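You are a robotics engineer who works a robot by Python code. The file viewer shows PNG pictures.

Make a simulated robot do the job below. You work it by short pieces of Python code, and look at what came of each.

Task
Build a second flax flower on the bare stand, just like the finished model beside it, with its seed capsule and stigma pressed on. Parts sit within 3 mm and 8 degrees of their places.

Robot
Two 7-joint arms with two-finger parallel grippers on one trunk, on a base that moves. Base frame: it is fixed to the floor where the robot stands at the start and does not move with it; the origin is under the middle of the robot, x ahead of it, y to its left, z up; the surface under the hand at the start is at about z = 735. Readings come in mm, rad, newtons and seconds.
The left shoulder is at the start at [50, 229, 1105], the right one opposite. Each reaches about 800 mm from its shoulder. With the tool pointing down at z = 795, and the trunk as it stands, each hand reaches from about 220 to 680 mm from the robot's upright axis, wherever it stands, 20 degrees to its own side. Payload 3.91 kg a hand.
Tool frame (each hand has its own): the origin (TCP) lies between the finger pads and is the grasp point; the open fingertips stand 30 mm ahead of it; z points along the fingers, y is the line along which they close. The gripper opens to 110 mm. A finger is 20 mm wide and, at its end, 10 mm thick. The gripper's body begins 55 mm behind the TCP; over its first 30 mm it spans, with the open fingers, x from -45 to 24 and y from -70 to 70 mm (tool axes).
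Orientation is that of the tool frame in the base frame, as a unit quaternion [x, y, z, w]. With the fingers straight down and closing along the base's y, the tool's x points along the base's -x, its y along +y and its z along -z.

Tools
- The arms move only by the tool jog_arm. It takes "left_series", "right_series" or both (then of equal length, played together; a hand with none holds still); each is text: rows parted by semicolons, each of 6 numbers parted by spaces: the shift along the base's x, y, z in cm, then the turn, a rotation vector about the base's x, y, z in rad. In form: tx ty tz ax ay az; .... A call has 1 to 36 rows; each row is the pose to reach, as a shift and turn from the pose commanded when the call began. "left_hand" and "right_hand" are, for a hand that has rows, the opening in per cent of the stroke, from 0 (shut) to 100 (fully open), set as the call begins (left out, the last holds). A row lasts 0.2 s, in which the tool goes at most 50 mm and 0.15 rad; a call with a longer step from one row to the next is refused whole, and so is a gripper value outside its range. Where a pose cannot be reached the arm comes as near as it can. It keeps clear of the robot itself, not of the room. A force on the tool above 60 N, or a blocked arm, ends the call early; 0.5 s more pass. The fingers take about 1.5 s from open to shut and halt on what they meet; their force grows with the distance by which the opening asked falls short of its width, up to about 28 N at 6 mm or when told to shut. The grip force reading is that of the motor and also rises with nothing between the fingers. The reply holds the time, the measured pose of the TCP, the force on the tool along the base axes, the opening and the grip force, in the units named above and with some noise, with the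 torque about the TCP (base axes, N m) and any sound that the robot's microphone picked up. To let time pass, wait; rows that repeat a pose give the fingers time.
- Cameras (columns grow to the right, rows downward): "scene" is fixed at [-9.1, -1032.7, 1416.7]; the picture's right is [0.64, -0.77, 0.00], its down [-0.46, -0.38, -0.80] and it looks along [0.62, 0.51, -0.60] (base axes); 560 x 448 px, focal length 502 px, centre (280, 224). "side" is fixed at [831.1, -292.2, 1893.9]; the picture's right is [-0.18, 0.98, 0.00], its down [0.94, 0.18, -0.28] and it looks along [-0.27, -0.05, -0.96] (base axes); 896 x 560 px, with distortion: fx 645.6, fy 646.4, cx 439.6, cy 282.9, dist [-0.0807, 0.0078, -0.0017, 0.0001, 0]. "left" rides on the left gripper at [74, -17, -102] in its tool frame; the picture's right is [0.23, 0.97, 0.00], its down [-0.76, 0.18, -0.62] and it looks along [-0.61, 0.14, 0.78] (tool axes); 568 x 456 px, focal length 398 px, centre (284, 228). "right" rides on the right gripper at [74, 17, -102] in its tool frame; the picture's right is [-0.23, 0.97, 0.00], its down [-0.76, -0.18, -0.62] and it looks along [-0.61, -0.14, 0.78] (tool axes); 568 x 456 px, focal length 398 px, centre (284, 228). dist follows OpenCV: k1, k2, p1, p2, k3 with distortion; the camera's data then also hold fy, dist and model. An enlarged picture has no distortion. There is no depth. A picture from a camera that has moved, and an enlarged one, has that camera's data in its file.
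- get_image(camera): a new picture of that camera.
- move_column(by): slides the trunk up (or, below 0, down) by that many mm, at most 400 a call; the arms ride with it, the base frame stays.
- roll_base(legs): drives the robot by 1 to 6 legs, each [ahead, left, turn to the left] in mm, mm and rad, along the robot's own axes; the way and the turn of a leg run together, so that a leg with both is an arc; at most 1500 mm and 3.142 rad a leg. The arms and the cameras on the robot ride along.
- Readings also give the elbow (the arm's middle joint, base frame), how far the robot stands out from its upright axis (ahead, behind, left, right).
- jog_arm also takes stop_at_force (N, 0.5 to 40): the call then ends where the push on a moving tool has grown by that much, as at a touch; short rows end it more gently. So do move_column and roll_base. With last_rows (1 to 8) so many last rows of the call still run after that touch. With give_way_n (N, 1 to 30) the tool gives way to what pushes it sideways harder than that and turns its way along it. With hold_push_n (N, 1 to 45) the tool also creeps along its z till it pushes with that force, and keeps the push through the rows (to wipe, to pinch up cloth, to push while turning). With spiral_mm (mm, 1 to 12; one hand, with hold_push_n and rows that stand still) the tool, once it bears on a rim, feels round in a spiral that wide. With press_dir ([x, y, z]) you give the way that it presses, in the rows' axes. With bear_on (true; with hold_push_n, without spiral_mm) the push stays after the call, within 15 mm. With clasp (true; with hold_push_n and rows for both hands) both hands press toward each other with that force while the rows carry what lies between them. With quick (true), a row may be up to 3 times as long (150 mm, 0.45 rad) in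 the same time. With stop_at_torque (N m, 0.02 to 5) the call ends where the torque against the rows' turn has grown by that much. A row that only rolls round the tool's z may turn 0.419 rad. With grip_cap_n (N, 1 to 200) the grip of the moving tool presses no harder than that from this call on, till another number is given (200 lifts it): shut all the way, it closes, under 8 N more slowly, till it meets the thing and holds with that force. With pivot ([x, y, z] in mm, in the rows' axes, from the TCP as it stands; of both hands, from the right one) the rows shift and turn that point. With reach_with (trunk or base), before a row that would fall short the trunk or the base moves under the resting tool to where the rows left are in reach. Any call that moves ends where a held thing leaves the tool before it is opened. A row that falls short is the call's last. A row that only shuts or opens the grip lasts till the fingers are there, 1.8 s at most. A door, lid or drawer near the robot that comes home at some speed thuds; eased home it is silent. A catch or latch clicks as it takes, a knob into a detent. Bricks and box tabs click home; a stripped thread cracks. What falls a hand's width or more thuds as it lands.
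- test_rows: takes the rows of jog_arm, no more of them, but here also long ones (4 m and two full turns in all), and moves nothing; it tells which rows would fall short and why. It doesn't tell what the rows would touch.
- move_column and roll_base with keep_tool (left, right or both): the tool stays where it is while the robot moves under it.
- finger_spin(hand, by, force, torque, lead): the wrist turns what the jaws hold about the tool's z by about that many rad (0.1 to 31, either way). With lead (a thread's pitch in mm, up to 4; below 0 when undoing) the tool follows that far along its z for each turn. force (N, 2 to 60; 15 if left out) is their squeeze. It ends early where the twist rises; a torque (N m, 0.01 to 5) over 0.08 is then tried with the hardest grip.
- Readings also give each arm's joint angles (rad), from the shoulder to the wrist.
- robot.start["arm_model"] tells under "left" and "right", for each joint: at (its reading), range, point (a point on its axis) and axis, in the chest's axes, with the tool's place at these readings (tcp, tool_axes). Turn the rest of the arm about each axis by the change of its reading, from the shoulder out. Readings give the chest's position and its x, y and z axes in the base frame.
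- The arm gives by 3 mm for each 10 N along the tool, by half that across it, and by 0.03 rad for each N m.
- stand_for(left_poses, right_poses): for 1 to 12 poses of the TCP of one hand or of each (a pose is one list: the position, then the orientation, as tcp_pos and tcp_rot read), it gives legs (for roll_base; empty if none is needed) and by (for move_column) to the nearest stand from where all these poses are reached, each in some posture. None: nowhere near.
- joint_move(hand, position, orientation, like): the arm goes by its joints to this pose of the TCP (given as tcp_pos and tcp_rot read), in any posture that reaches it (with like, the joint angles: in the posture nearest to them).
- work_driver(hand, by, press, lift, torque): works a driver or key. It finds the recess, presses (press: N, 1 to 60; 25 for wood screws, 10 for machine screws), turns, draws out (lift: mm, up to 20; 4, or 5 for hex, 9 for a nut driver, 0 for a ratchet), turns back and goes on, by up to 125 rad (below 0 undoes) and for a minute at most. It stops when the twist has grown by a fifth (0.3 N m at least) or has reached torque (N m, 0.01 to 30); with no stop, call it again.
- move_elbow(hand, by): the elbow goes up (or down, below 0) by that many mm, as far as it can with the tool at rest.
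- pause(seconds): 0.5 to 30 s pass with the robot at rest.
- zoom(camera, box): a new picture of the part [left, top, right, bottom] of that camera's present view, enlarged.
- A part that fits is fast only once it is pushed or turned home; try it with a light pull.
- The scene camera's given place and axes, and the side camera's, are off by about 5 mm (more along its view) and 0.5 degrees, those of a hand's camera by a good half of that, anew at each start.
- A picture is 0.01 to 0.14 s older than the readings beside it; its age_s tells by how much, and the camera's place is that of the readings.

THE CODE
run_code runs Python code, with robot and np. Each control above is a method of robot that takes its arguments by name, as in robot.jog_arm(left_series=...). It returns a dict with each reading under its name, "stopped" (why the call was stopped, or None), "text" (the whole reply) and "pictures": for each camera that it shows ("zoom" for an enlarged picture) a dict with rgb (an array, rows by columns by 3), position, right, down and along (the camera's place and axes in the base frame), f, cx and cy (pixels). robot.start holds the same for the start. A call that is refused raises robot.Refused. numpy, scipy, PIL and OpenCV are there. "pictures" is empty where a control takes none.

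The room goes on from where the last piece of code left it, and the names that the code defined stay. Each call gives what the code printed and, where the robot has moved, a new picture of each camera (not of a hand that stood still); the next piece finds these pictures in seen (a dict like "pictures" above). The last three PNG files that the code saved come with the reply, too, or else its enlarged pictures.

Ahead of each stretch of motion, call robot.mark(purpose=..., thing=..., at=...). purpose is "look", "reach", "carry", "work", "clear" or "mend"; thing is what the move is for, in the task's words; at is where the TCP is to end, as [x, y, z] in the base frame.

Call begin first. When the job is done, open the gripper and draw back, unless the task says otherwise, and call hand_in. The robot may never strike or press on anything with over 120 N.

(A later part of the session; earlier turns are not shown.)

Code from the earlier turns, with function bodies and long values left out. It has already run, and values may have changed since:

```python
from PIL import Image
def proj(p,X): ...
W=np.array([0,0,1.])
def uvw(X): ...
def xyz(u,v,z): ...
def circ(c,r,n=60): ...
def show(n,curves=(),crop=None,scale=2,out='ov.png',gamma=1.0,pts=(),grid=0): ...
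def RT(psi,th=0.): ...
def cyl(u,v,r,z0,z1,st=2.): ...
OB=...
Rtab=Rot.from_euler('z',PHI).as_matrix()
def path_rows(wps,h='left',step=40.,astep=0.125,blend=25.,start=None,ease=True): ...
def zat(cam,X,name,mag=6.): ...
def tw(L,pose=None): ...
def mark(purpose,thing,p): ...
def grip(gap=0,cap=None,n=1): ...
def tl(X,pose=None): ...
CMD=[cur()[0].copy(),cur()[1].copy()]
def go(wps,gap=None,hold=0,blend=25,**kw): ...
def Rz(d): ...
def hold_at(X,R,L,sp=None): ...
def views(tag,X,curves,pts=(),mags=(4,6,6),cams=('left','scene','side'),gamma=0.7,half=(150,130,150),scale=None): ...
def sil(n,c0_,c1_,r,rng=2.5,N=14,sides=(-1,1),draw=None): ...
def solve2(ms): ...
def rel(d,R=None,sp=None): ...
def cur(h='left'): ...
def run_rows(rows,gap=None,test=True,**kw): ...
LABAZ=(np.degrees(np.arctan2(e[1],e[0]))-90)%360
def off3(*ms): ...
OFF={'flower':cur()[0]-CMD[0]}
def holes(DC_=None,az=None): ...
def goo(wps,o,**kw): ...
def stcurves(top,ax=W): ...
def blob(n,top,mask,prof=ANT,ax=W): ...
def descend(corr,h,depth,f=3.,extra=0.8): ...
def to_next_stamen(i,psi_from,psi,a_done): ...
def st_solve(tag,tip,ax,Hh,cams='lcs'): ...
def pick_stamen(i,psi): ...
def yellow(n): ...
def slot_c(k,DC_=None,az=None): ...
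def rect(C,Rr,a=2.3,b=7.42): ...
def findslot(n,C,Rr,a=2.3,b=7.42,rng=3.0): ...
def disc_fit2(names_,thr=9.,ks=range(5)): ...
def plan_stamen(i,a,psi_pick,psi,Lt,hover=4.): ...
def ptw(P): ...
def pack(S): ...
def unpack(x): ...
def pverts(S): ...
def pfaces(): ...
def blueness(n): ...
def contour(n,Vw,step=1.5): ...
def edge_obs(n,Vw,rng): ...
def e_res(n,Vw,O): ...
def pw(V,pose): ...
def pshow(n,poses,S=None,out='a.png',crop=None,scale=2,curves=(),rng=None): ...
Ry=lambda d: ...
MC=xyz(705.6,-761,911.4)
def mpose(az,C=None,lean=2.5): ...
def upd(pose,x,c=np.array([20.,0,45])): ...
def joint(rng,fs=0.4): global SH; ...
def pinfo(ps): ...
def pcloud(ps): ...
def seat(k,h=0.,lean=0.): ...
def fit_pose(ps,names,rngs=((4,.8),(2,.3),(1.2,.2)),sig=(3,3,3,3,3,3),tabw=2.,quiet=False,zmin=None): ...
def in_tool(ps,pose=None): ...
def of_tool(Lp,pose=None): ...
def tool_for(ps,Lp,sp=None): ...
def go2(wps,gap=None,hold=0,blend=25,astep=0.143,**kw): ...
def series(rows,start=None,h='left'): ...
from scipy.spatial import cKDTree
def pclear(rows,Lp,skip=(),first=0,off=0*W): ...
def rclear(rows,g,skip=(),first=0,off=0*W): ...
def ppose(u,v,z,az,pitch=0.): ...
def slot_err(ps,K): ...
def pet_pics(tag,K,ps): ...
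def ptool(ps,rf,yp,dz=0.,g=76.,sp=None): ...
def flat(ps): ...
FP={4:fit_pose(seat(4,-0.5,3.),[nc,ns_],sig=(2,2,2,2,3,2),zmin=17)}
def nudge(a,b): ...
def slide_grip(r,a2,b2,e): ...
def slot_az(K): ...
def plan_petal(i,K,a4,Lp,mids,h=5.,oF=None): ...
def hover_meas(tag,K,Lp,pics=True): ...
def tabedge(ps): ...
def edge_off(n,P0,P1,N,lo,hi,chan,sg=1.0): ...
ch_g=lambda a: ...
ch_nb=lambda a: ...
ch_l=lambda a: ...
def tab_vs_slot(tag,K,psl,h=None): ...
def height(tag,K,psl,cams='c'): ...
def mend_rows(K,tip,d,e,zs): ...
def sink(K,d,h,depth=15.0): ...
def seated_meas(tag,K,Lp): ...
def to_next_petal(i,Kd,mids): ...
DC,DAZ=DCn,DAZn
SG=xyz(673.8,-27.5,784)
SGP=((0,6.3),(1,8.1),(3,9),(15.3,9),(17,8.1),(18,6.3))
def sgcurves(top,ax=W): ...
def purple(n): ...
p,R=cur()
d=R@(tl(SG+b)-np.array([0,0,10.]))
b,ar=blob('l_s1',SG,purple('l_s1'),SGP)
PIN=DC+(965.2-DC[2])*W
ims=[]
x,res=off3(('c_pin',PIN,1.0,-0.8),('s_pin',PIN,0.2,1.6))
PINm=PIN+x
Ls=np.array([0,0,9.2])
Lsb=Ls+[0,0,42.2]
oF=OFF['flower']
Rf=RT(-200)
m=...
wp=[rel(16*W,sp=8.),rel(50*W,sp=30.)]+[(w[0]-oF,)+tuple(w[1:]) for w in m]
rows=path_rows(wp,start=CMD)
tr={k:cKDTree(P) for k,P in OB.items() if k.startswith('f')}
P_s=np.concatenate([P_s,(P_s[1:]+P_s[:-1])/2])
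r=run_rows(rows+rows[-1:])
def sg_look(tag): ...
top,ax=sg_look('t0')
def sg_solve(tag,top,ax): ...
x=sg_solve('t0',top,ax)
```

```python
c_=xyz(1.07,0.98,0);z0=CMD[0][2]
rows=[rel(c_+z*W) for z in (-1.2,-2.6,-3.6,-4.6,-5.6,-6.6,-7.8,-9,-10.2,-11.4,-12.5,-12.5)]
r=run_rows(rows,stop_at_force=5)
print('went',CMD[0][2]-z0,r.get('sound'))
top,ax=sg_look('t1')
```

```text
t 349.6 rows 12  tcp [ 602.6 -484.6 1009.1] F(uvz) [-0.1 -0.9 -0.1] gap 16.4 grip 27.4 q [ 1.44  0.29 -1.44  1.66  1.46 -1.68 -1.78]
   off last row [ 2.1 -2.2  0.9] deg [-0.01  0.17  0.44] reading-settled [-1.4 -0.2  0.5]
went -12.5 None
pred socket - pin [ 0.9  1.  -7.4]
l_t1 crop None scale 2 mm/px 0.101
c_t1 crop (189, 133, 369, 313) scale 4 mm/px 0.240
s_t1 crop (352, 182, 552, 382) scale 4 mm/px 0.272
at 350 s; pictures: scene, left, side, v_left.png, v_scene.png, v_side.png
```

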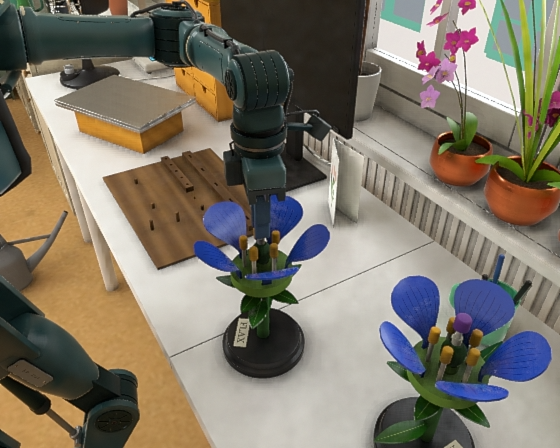

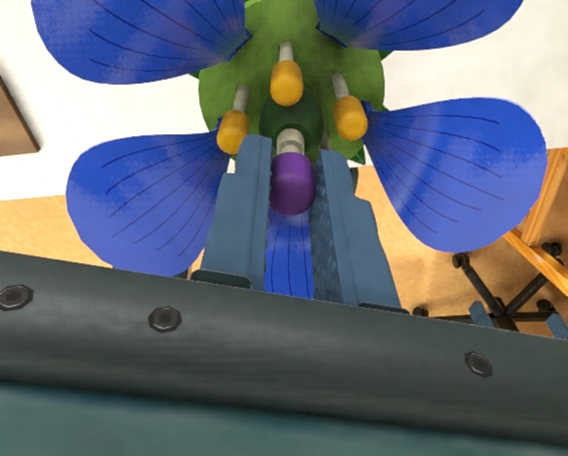

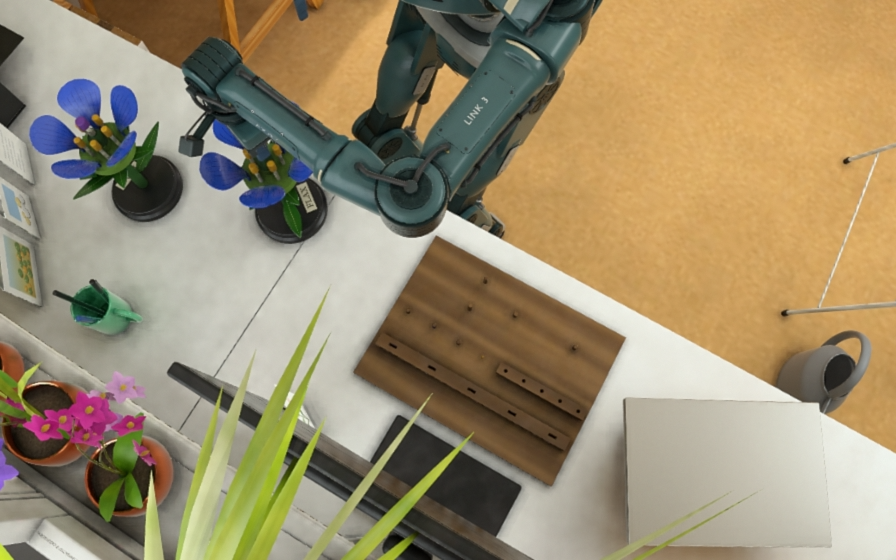

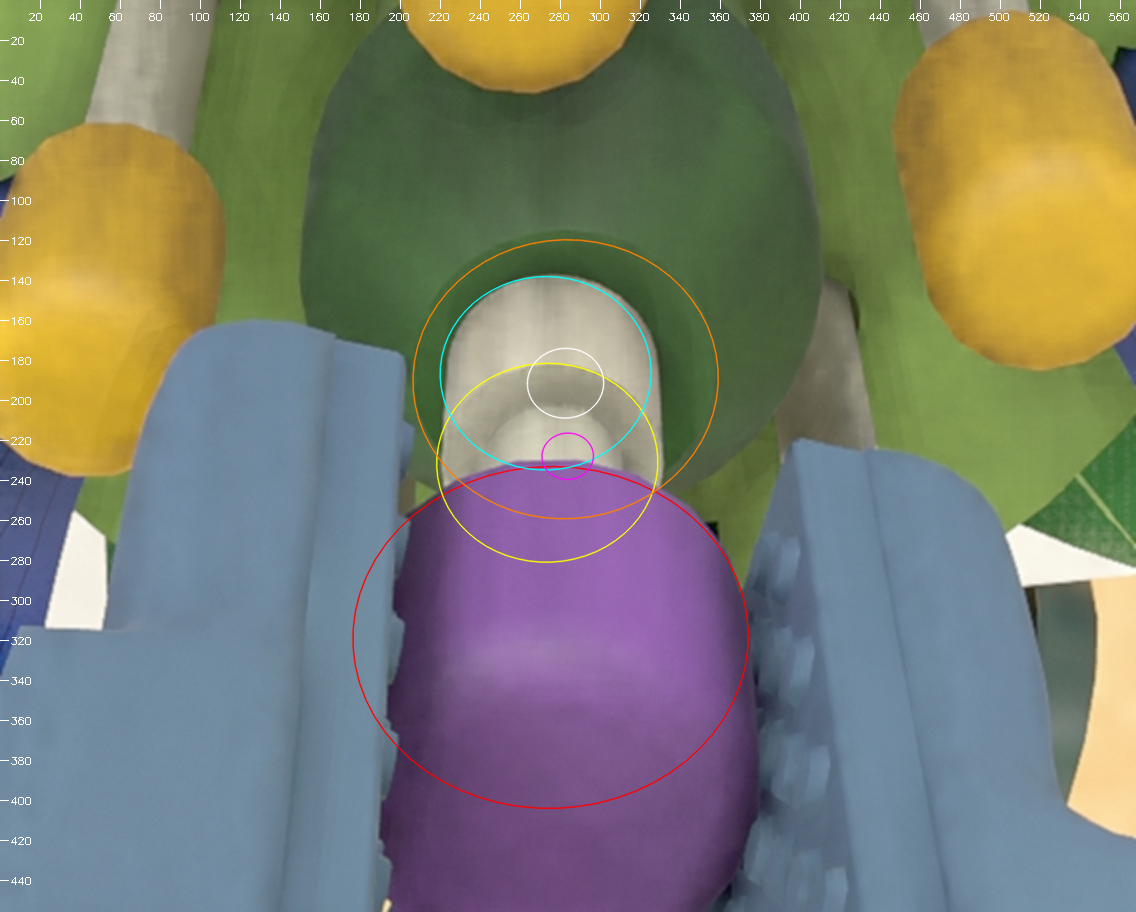

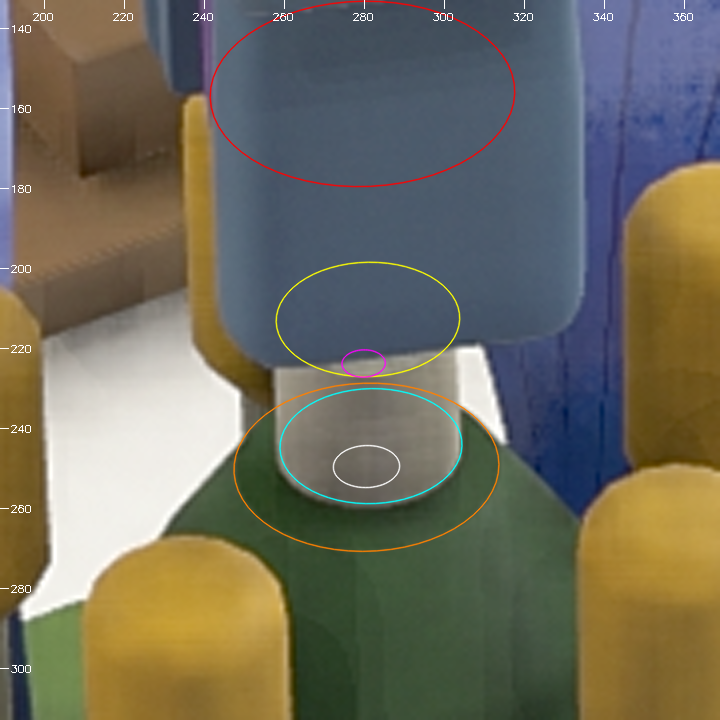

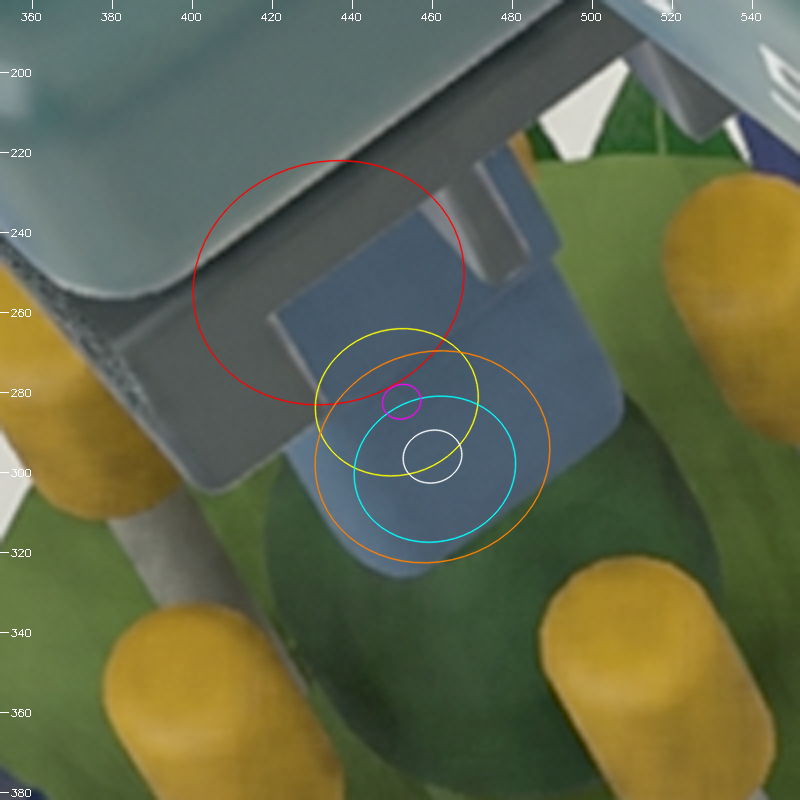

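```python
mark('work','stigma pressed on',cur()[0]-1.5*W)
z0=CMD[0][2]
rows=[rel(xyz(-0.1,-0.3,0)-z*W) for z in np.arange(0.8,9.7,0.8)]
r=run_rows(rows,stop_at_force=20)
print(r['text'][-900:])
top,ax=sg_look('t2')
```

```text
t 352.2 rows 12  tcp [ 601.3 -484.6 1009. ] F(uvz) [-2.7  0.8 17.6] gap 16.4 grip 28.1 q [ 1.44  0.29 -1.44  1.66  1.46 -1.68 -1.79]
   off last row [ 0.8 -1.9 10.3] deg [-0.17 -0.13 -0.24] reading-settled [-1.3 -1.2  1.3]
   ['heard: snap']
t: [0.942, -0.336, 0.0, 0.001]
left_contact_force: [-2.3, 1.6, 17.6]
left_ft_torque: [0.03, 0.03, -0.01]
left_finger_gap: 16.4
left_grasp_force: 28.1
left_joint angles: [1.44, 0.286, -1.436, 1.655, 1.456, -1.676, -1.792]
left_elbow: [522.8, -385.9, 1167.3]
right_tcp_pos: [-55.5, -781.8, 781.7]
right_tcp_rot: [0.333, 0.943, 0.0, 0.001]
right_contact_force: [0.0, -0.4, 0.5]
right_ft_torque: [-0.02, -0.01, 0.0]
right_finger_gap: 110.1
right_grasp_force: 0.0
right_joint angles: [0.424, 1.632, -1.585, 2.257, 0.639, -0.733, 1.066]
right_elbow: [-235.7, -843.2, 1204.5]
left joints allow a turn about the tool's z of: [1.222, -4.887]
trunk travel left (down, up): [-426.0, 77.0]
robot x, y, heading: [67.1, -390.0, -0.674]
stands out: [533.0, 295.0, 354.0, 601.0]
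chest position: [64.0, -391.2, 1206.6]
chest axes: [[0.7779, -0.6284, 0.0015], [0.6284, 0.7779, 0.0], [-0.0012, 0.0009, 1.0]]
heard: snap
pred socket - pin [-0.2  0.8 -7.6]
l_t2 crop None scale 2 mm/px 0.100
c_t2 crop (189, 133, 369, 313) scale 4 mm/px 0.240
s_t2 crop (352, 182, 552, 382) scale 4 mm/px 0.272
at 352 s; pictures: scene, side, v_left.png, v_scene.png, v_side.png
```

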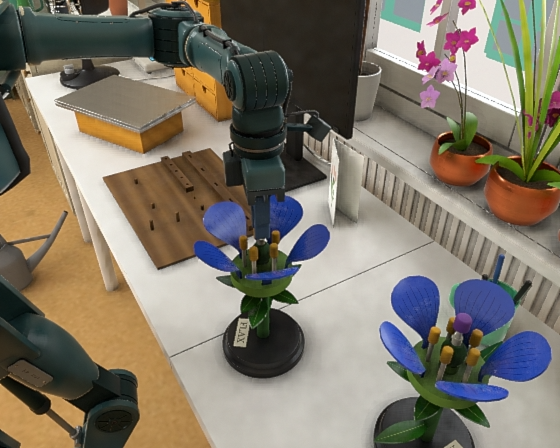

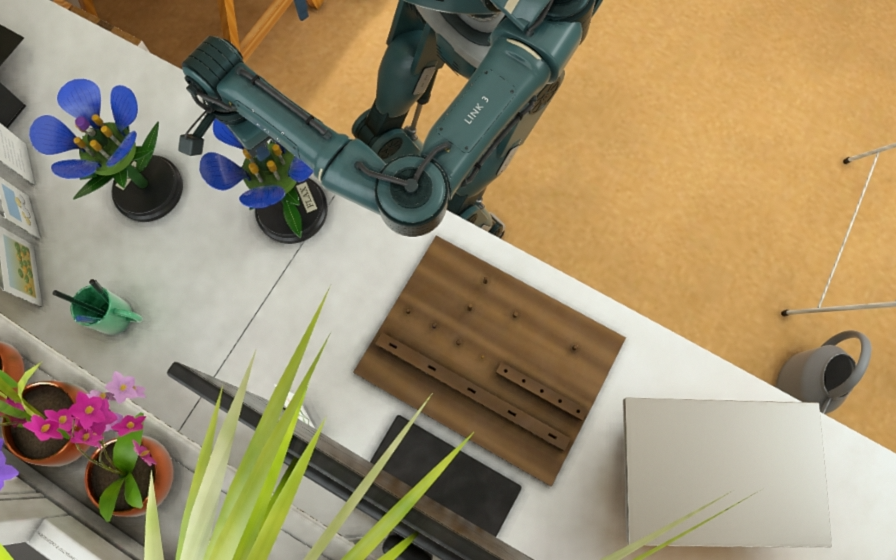

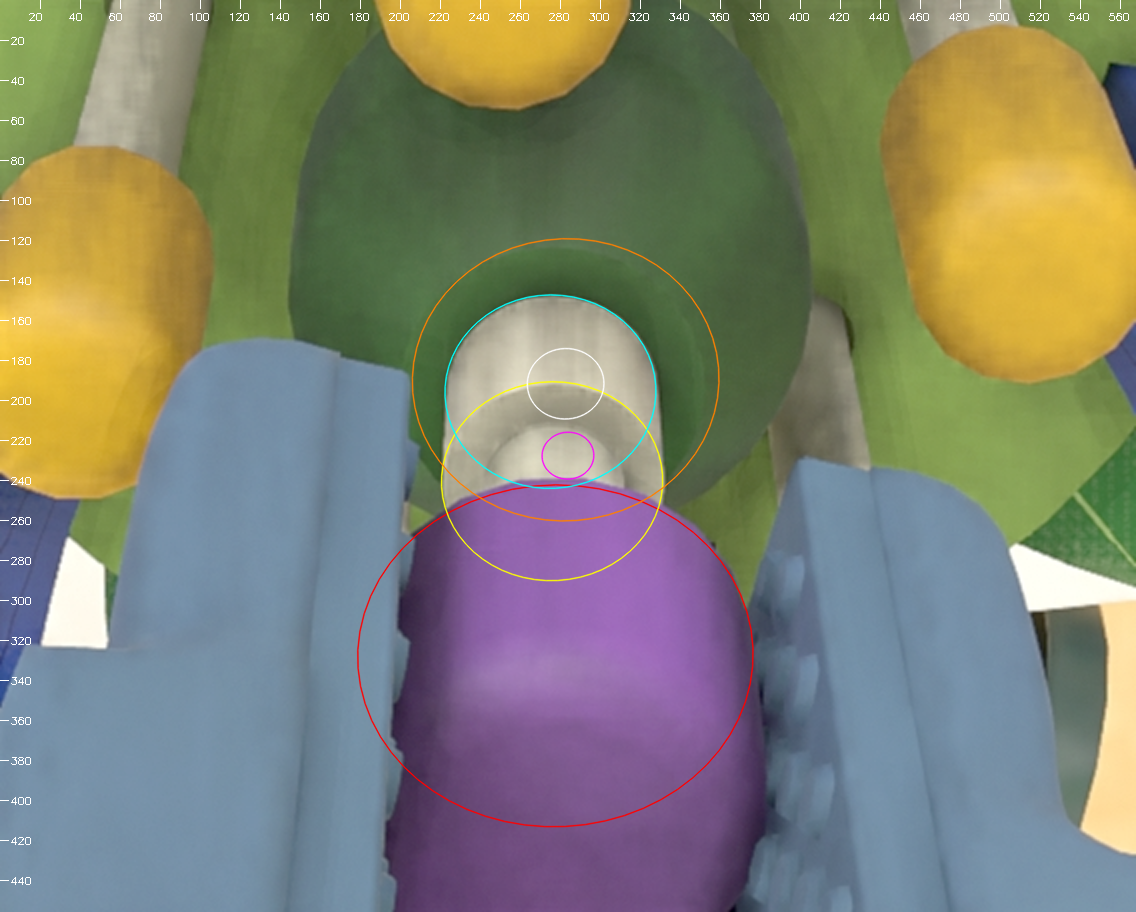

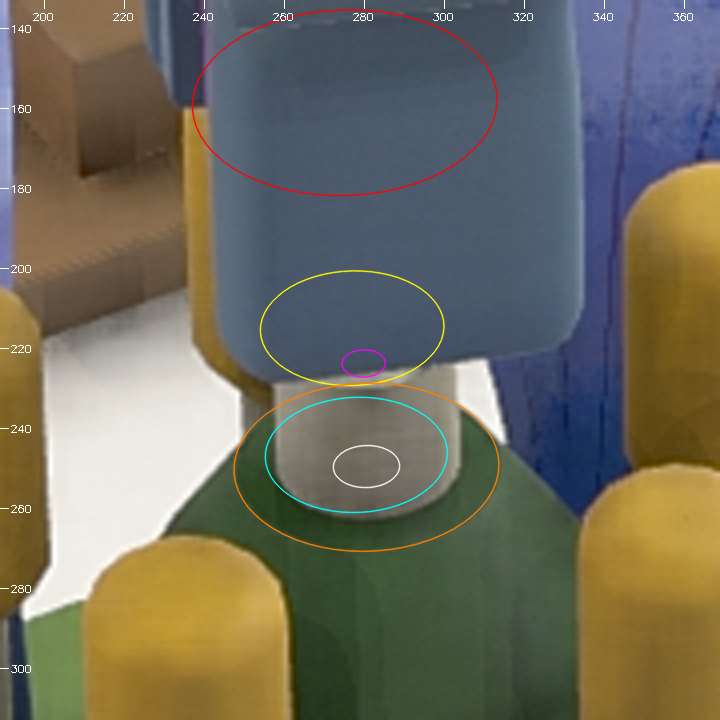

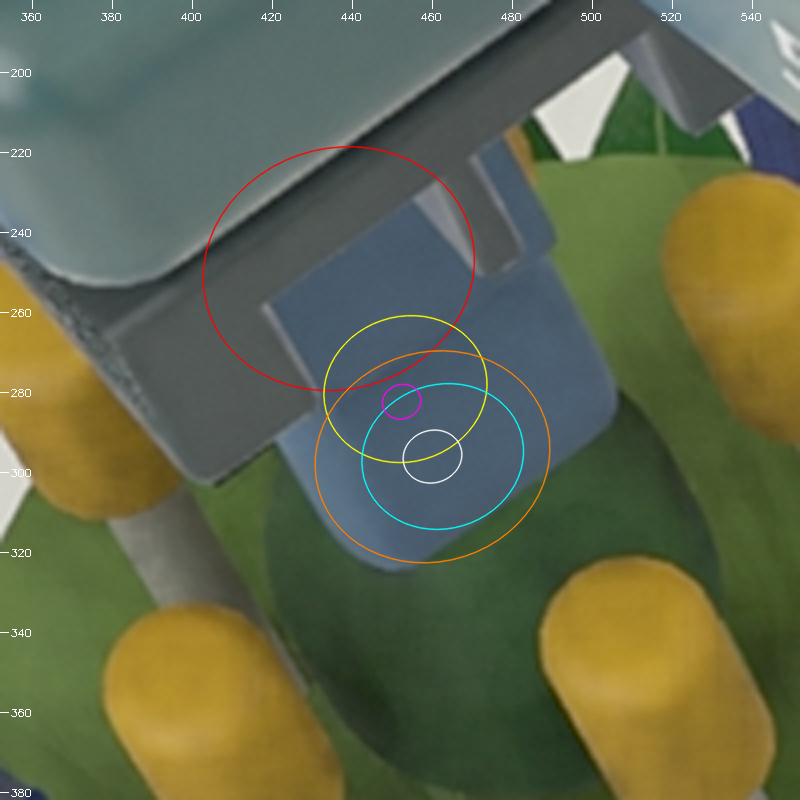

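```python
rows=[rel(z*W) for z in (3,6,8.5,9.8,10.6,10.6,10.6)]
r=run_rows(rows)
print(r['left_contact_force'],[l for l in r['text'].split('\n') if 'mean' in l or 'heard' in l])
top,ax=sg_look('t3')
```

```text
t 353.7 rows 7  tcp [ 601.5 -485.7 1009.5] F(uvz) [-2.5 -3.3 -2.8] gap 16.4 grip 27.7 q [ 1.44  0.29 -1.44  1.66  1.46 -1.68 -1.79]
   off last row [ 1.  -3.   0.3] deg [-0.14  0.17 -0.11] reading-settled [-1.4 -0.2  0.8]
[-3.4, -2.3, -2.8] ['left_mean force: [-2.89, -1.62, -2.48]', 'right_mean force: [0.3, -0.19, -0.17]']
pred socket - pin [-0.3 -0.3 -7. ]
l_t3 crop None scale 2 mm/px 0.101
c_t3 crop (189, 133, 369, 313) scale 4 mm/px 0.240
s_t3 crop (352, 182, 552, 382) scale 4 mm/px 0.272
at 354 s; pictures: scene, side, v_left.png, v_scene.png, v_side.png
```

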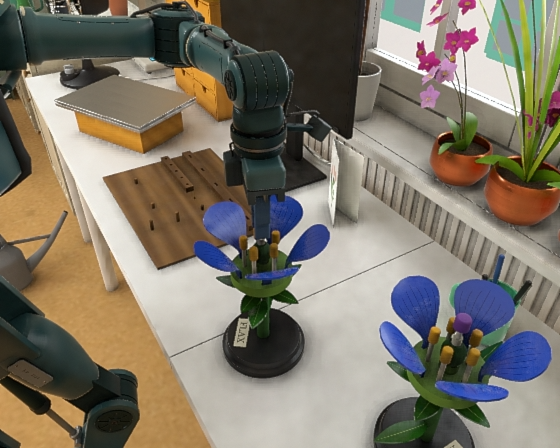

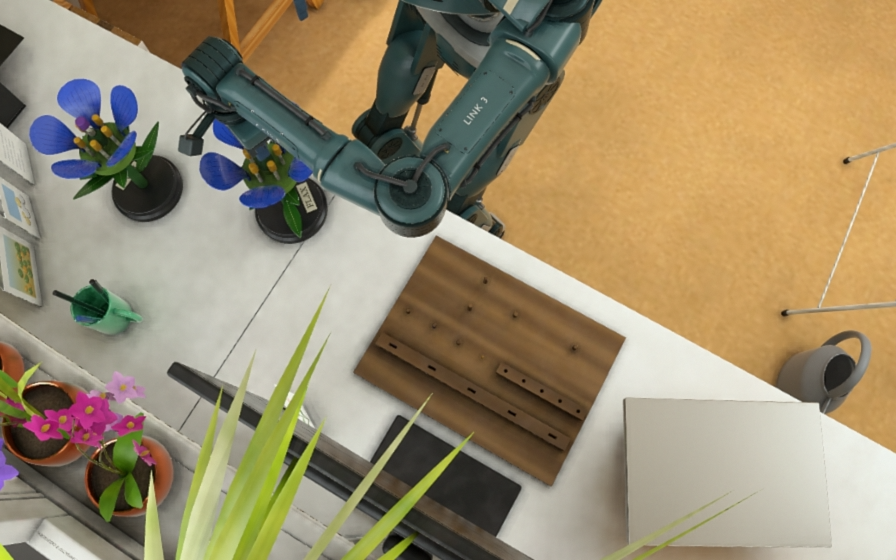

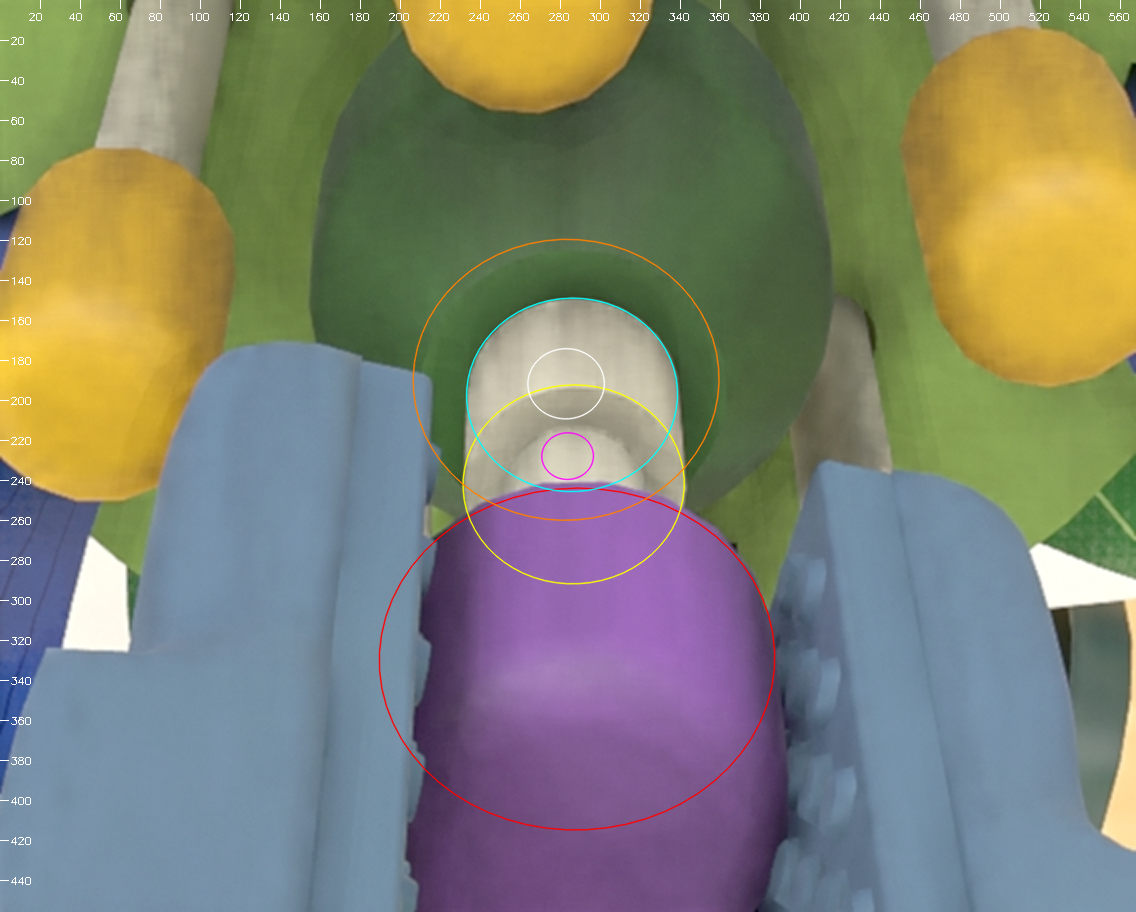

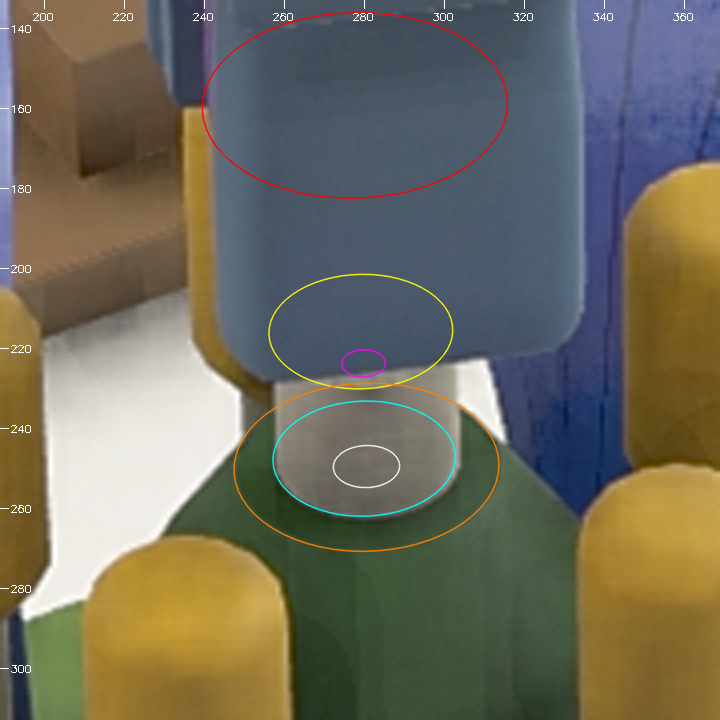

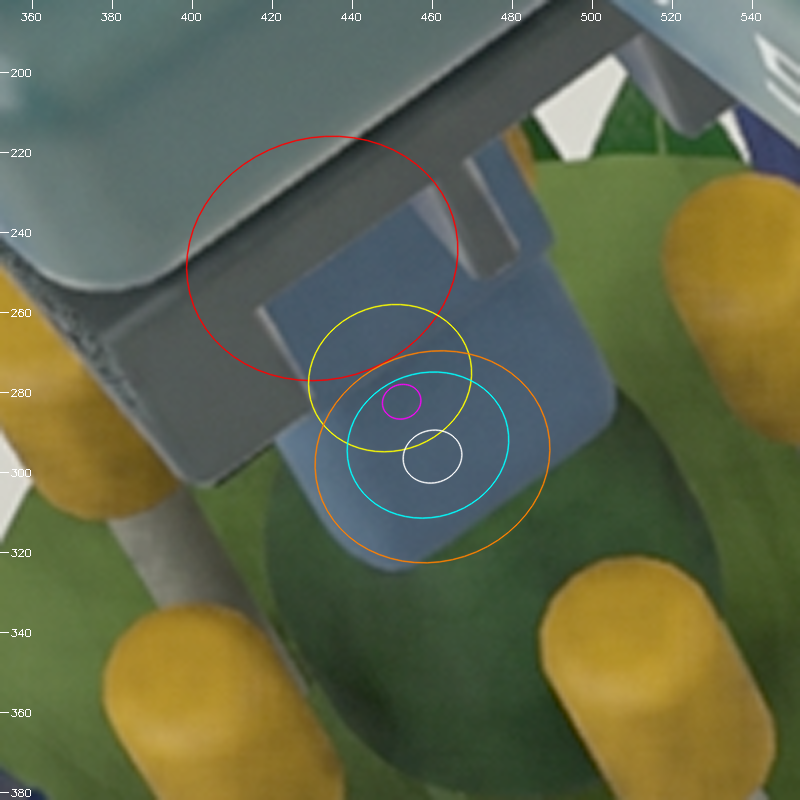

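```python
endp=xyz(560,-200,1040)
mark('clear','stigma',endp)
r=grip(40)
OB['fsg']=cyl(601.6,-485.6,9,957,999.5)
wp=[rel(30*W,sp=16.),rel(62*W),(xyz(585,-370,1070),RT(-190)),(endp,RT(-175))]
rows=path_rows(wp,start=CMD);print(len(rows),rclear(rows,100,('tray',),1,OFF['flower']))
r=run_rows(rows,gap=100,grip_cap_n=200)
zat('scene',DC-20*W,'c_end',2.2);zat('side',DC+10*W,'s_end',4.2);zat('side',MC+10*W,'s_mend',4.2);zat('scene',MC-20*W,'c_mend',1.9)
Image.fromarray(np.hstack([show('c_end',scale=1.3,out=None,gamma=.8),show('c_mend',scale=1.3,out=None,gamma=.8)])).save('a.png')
Image.fromarray(np.hstack([show('s_end',scale=1,out=None,gamma=.8,crop=(130,0,780,560)),show('s_mend',scale=1,out=None,gamma=.8,crop=(130,0,780,560))])).save('b.png')
```

```text
t 354.5 stopped None tcp [ 602.  -484.6 1010.9] F [0.6, -0.5, 0.5] gap 40.4 grip 0.1 q [ 1.44  0.29 -1.43  1.66  1.46 -1.68 -1.79]
12 [(34.8, 1, 'fp3', 'tip'), (35.8, 1, 'fp0', 'tip'), (37.3, 1, 'fp1', 'tip'), (37.4, 1, 'fst1', 'tip')]
t 357.4 rows 12  tcp [ 559.8 -203.8 1043.3] F(uvz) [-0.  -0.2 -0.2] gap 100.1 grip 0.0 q [ 1.34  1.28 -1.2   2.42  1.64 -1.71 -1.58]
   off last row [-0.2 -3.8  3.3] deg [-0.04  0.06 -0.29] reading-settled [-0.6 -0.3 -2.4]
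at 357 s; pictures: scene, left, side, a.png, b.png
```

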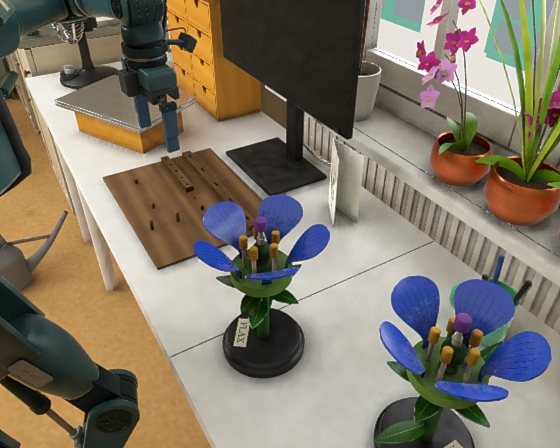

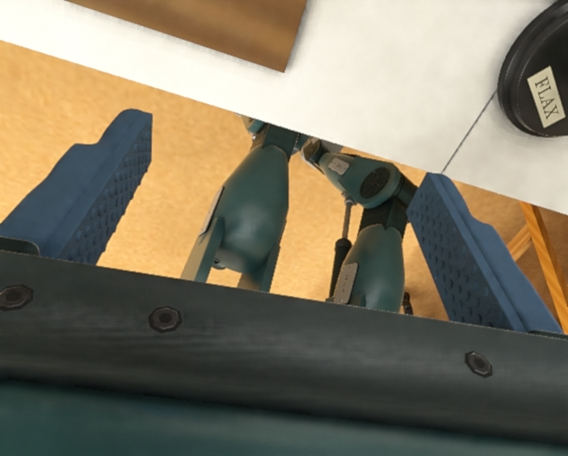

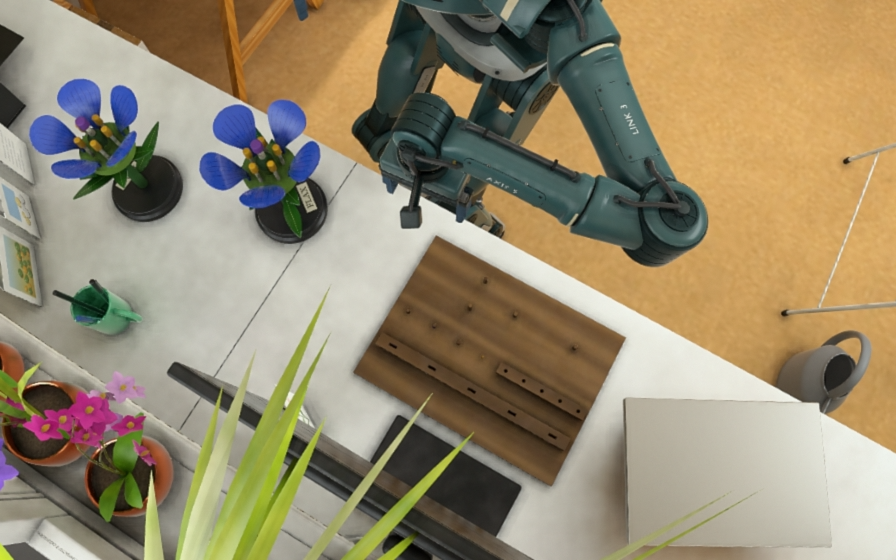

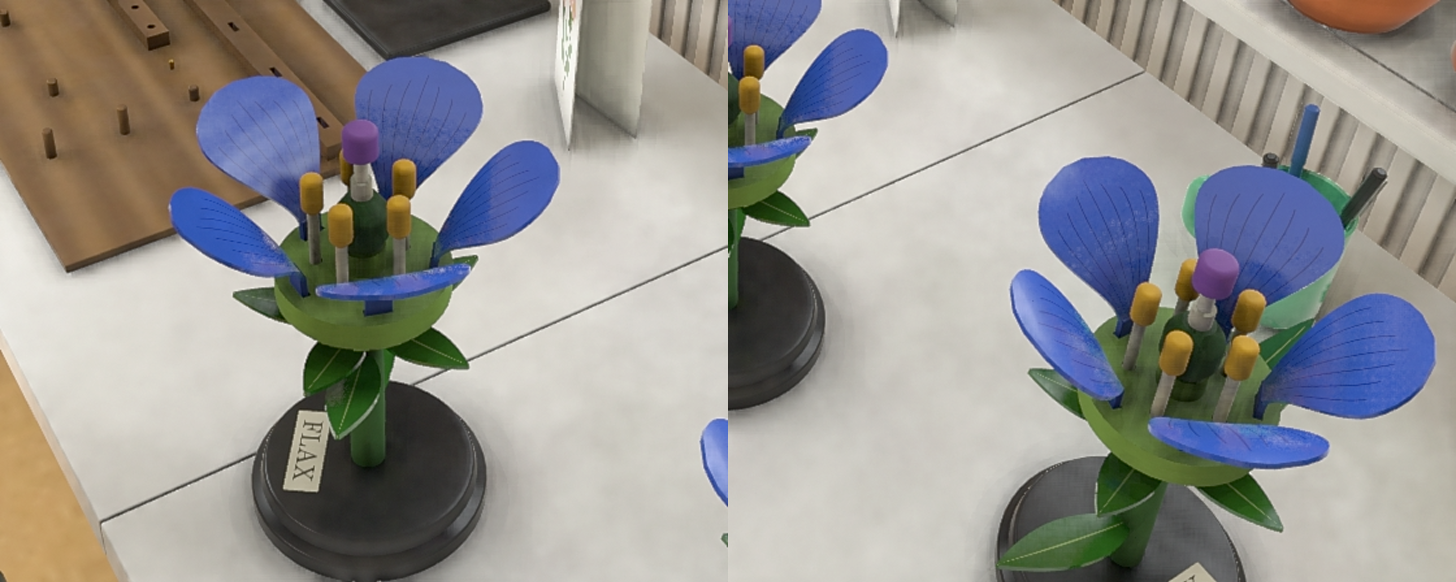

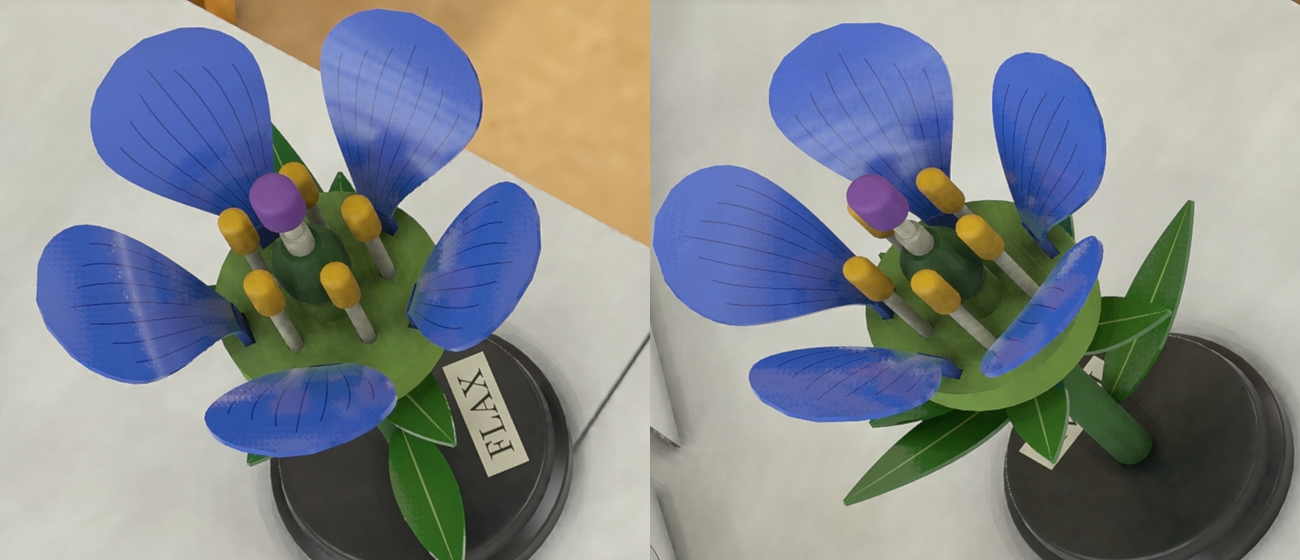

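```python
zat('scene',DC+40*W,'c_q3',3.2);zat('side',DC+40*W,'s_q3',5.)
for k in range(5):
    FP[k]=fit_pose(FP[k],['c_q3','s_q3'],sig=(2,2,2,2,3,2),zmin=17,quiet=True);slot_err(FP[k],k)
zat('scene',DC+50*W,'c_z',5.5);zat('side',DC+50*W,'s_z',6)
ST_=PINm+34.2*W
print('stigma',uvw(blob('c_z',ST_,purple('c_z'),SGP)[0]),uvw(blob('s_z',ST_,purple('s_z'),SGP)[0]))
cv_=sum([stcurves(H+55.9*W)[:2] for H in holes()],[])+sgcurves(ST_)
Image.fromarray(np.hstack([show('c_z',cv_,scale=2,out=None,gamma=.8,crop=(120,20,440,420)),show('s_z',cv_,scale=2,out=None,gamma=.8,crop=(290,90,610,490))])).save('a.png')
# the model's leaf and sepal tips, carried over to the new stand by the turn between the two labels
def spokes(c,z,azs,L): return [np.array([c,c+L*(Rtab@Rz(a)[:,0])])*[1,1,0]+z*W for a in azs]
for k in ('leafA','leafB','sep'):
    P=OB[k];rr=np.linalg.norm(P[:,:2]-uvw(DC)[:2],axis=1);print(k,P[rr.argmax()].round(1),rr.max().round(1))
def tipof(k):
    P=OB[k];rr=np.linalg.norm(P[:,:2]-uvw(DC)[:2],axis=1);return rr.max(),P[rr>rr.max()-1.5,2].mean()
def marks(c,lab):
    o=[]
    for k,azs in (('leafA',[lab-90]),('leafB',[lab+90]),('sep',[lab+72*j for j in range(5)])):
        L,z=tipof(k);o+=[c*[1,1,0]+z*W+L*(Rtab@Rz(a)[:,0]) for a in azs]
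    return o
zat('side',DC-40*W,'s_e1',4.);zat('side',MC-40*W,'s_e2',4.)
Image.fromarray(np.hstack([show('s_e1',pts=marks(DC,LABAZ),scale=1.2,out=None,gamma=.7,crop=(150,0,750,560)),show('s_e2',pts=marks(MC,-90.3),scale=1.2,out=None,gamma=.7,crop=(150,0,750,560))])).save('b.png')
Image.fromarray(np.hstack([show('c_end',pts=marks(DC,LABAZ),scale=1.4,out=None,gamma=.7),show('c_mend',pts=marks(MC,-90.3),scale=1.4,out=None,gamma=.7)])).save('c.png')
```

```text
tab tip - slot (out,tang,up) [ -0.15  -0.17 -15.53] roll,pitch,yaw [ 0.12  3.21 -0.74]
  tab tip - slot (out,tang,up) [ -0.17  -0.38 -15.35] roll,pitch,yaw [-0.17  3.22 -0.01]
  tab tip - slot (out,tang,up) [ -0.1   -0.1  -15.54] roll,pitch,yaw [ 0.22  3.11 -0.96]
  tab tip - slot (out,tang,up) [ -0.06  -0.01 -16.03] roll,pitch,yaw [-0.01  3.04 -0.26]
  tab tip - slot (out,tang,up) [ -0.19  -0.7  -15.64] roll,pitch,yaw [-0.15  3.21 -0.2 ]
stigma [0.5 0.6 0. ] [ 0.1 -0.1  0. ]
leafA [ 663.3 -400.6  838. ] 105.5
leafB [ 539.9 -570.4  894. ] 104.5
sep [ 623.8 -417.   884. ] 72.4
at 357 s; pictures: a.png, b.png, c.png
```

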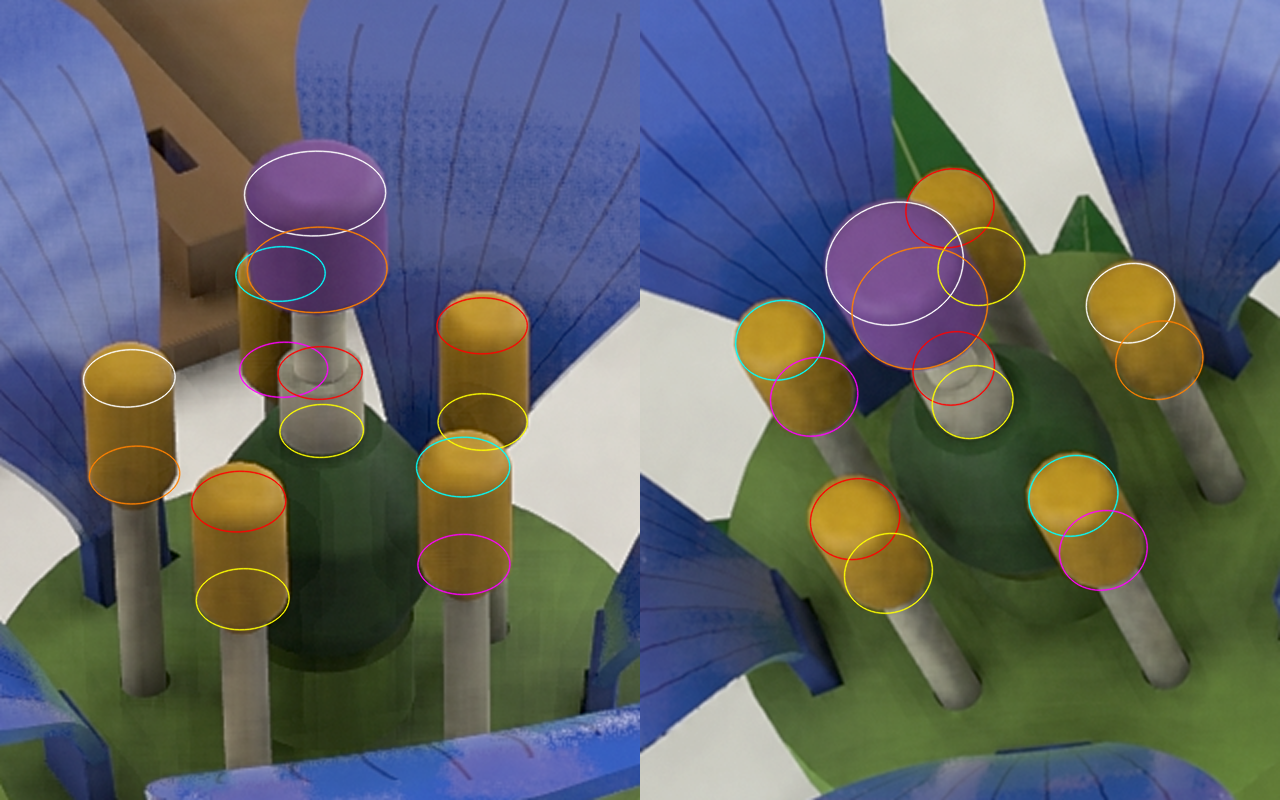

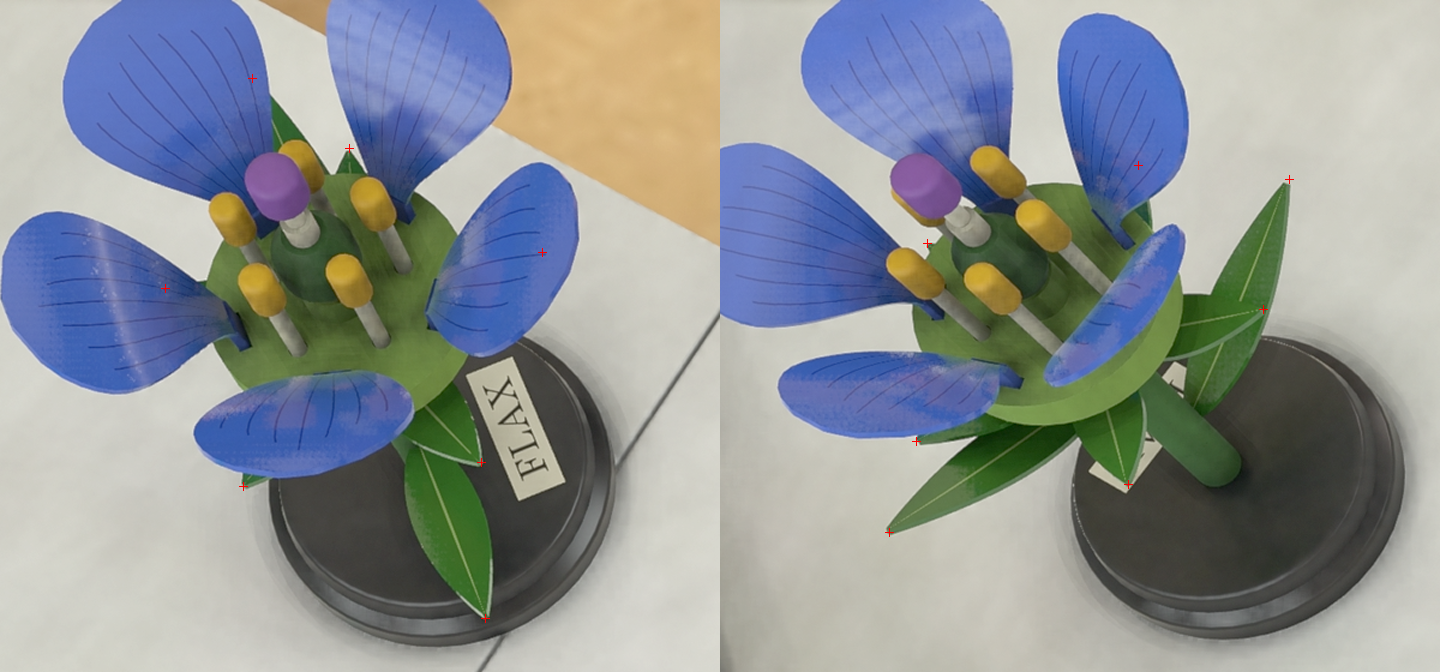

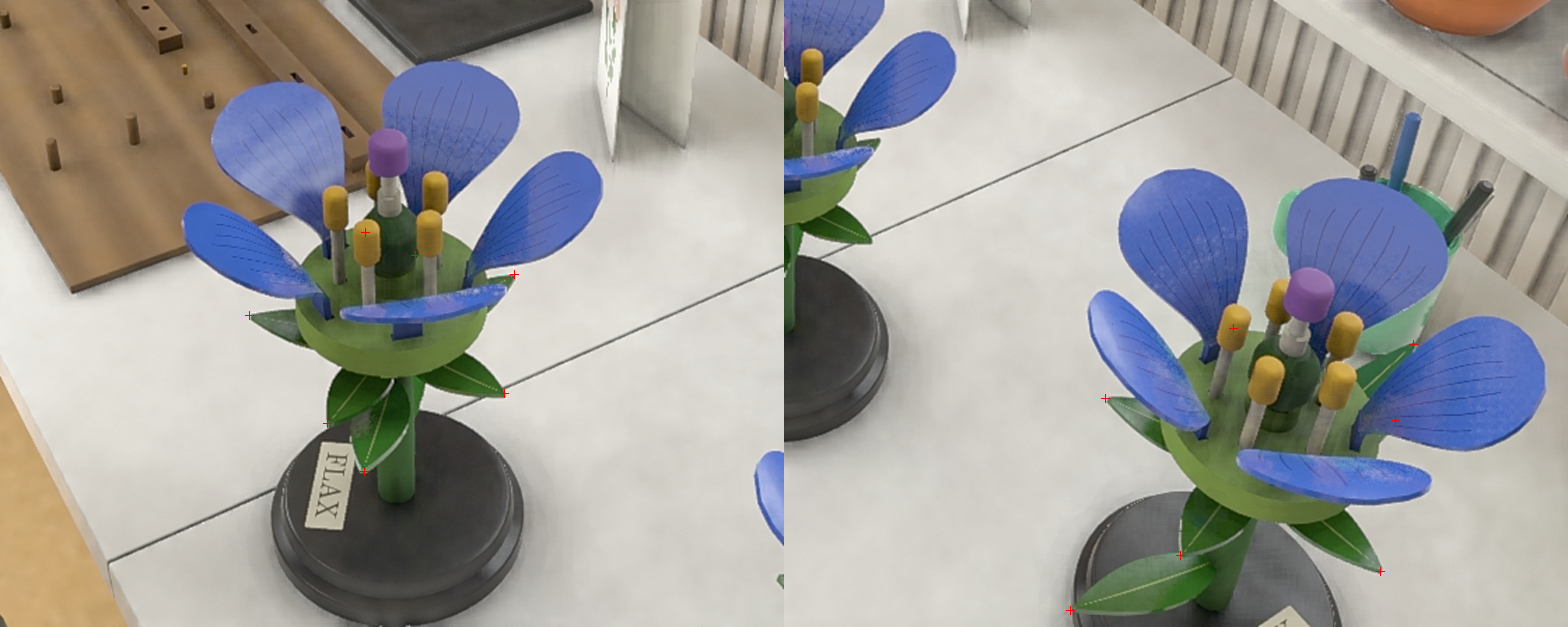

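Request:
hand_in()

```text
Handed in.
```

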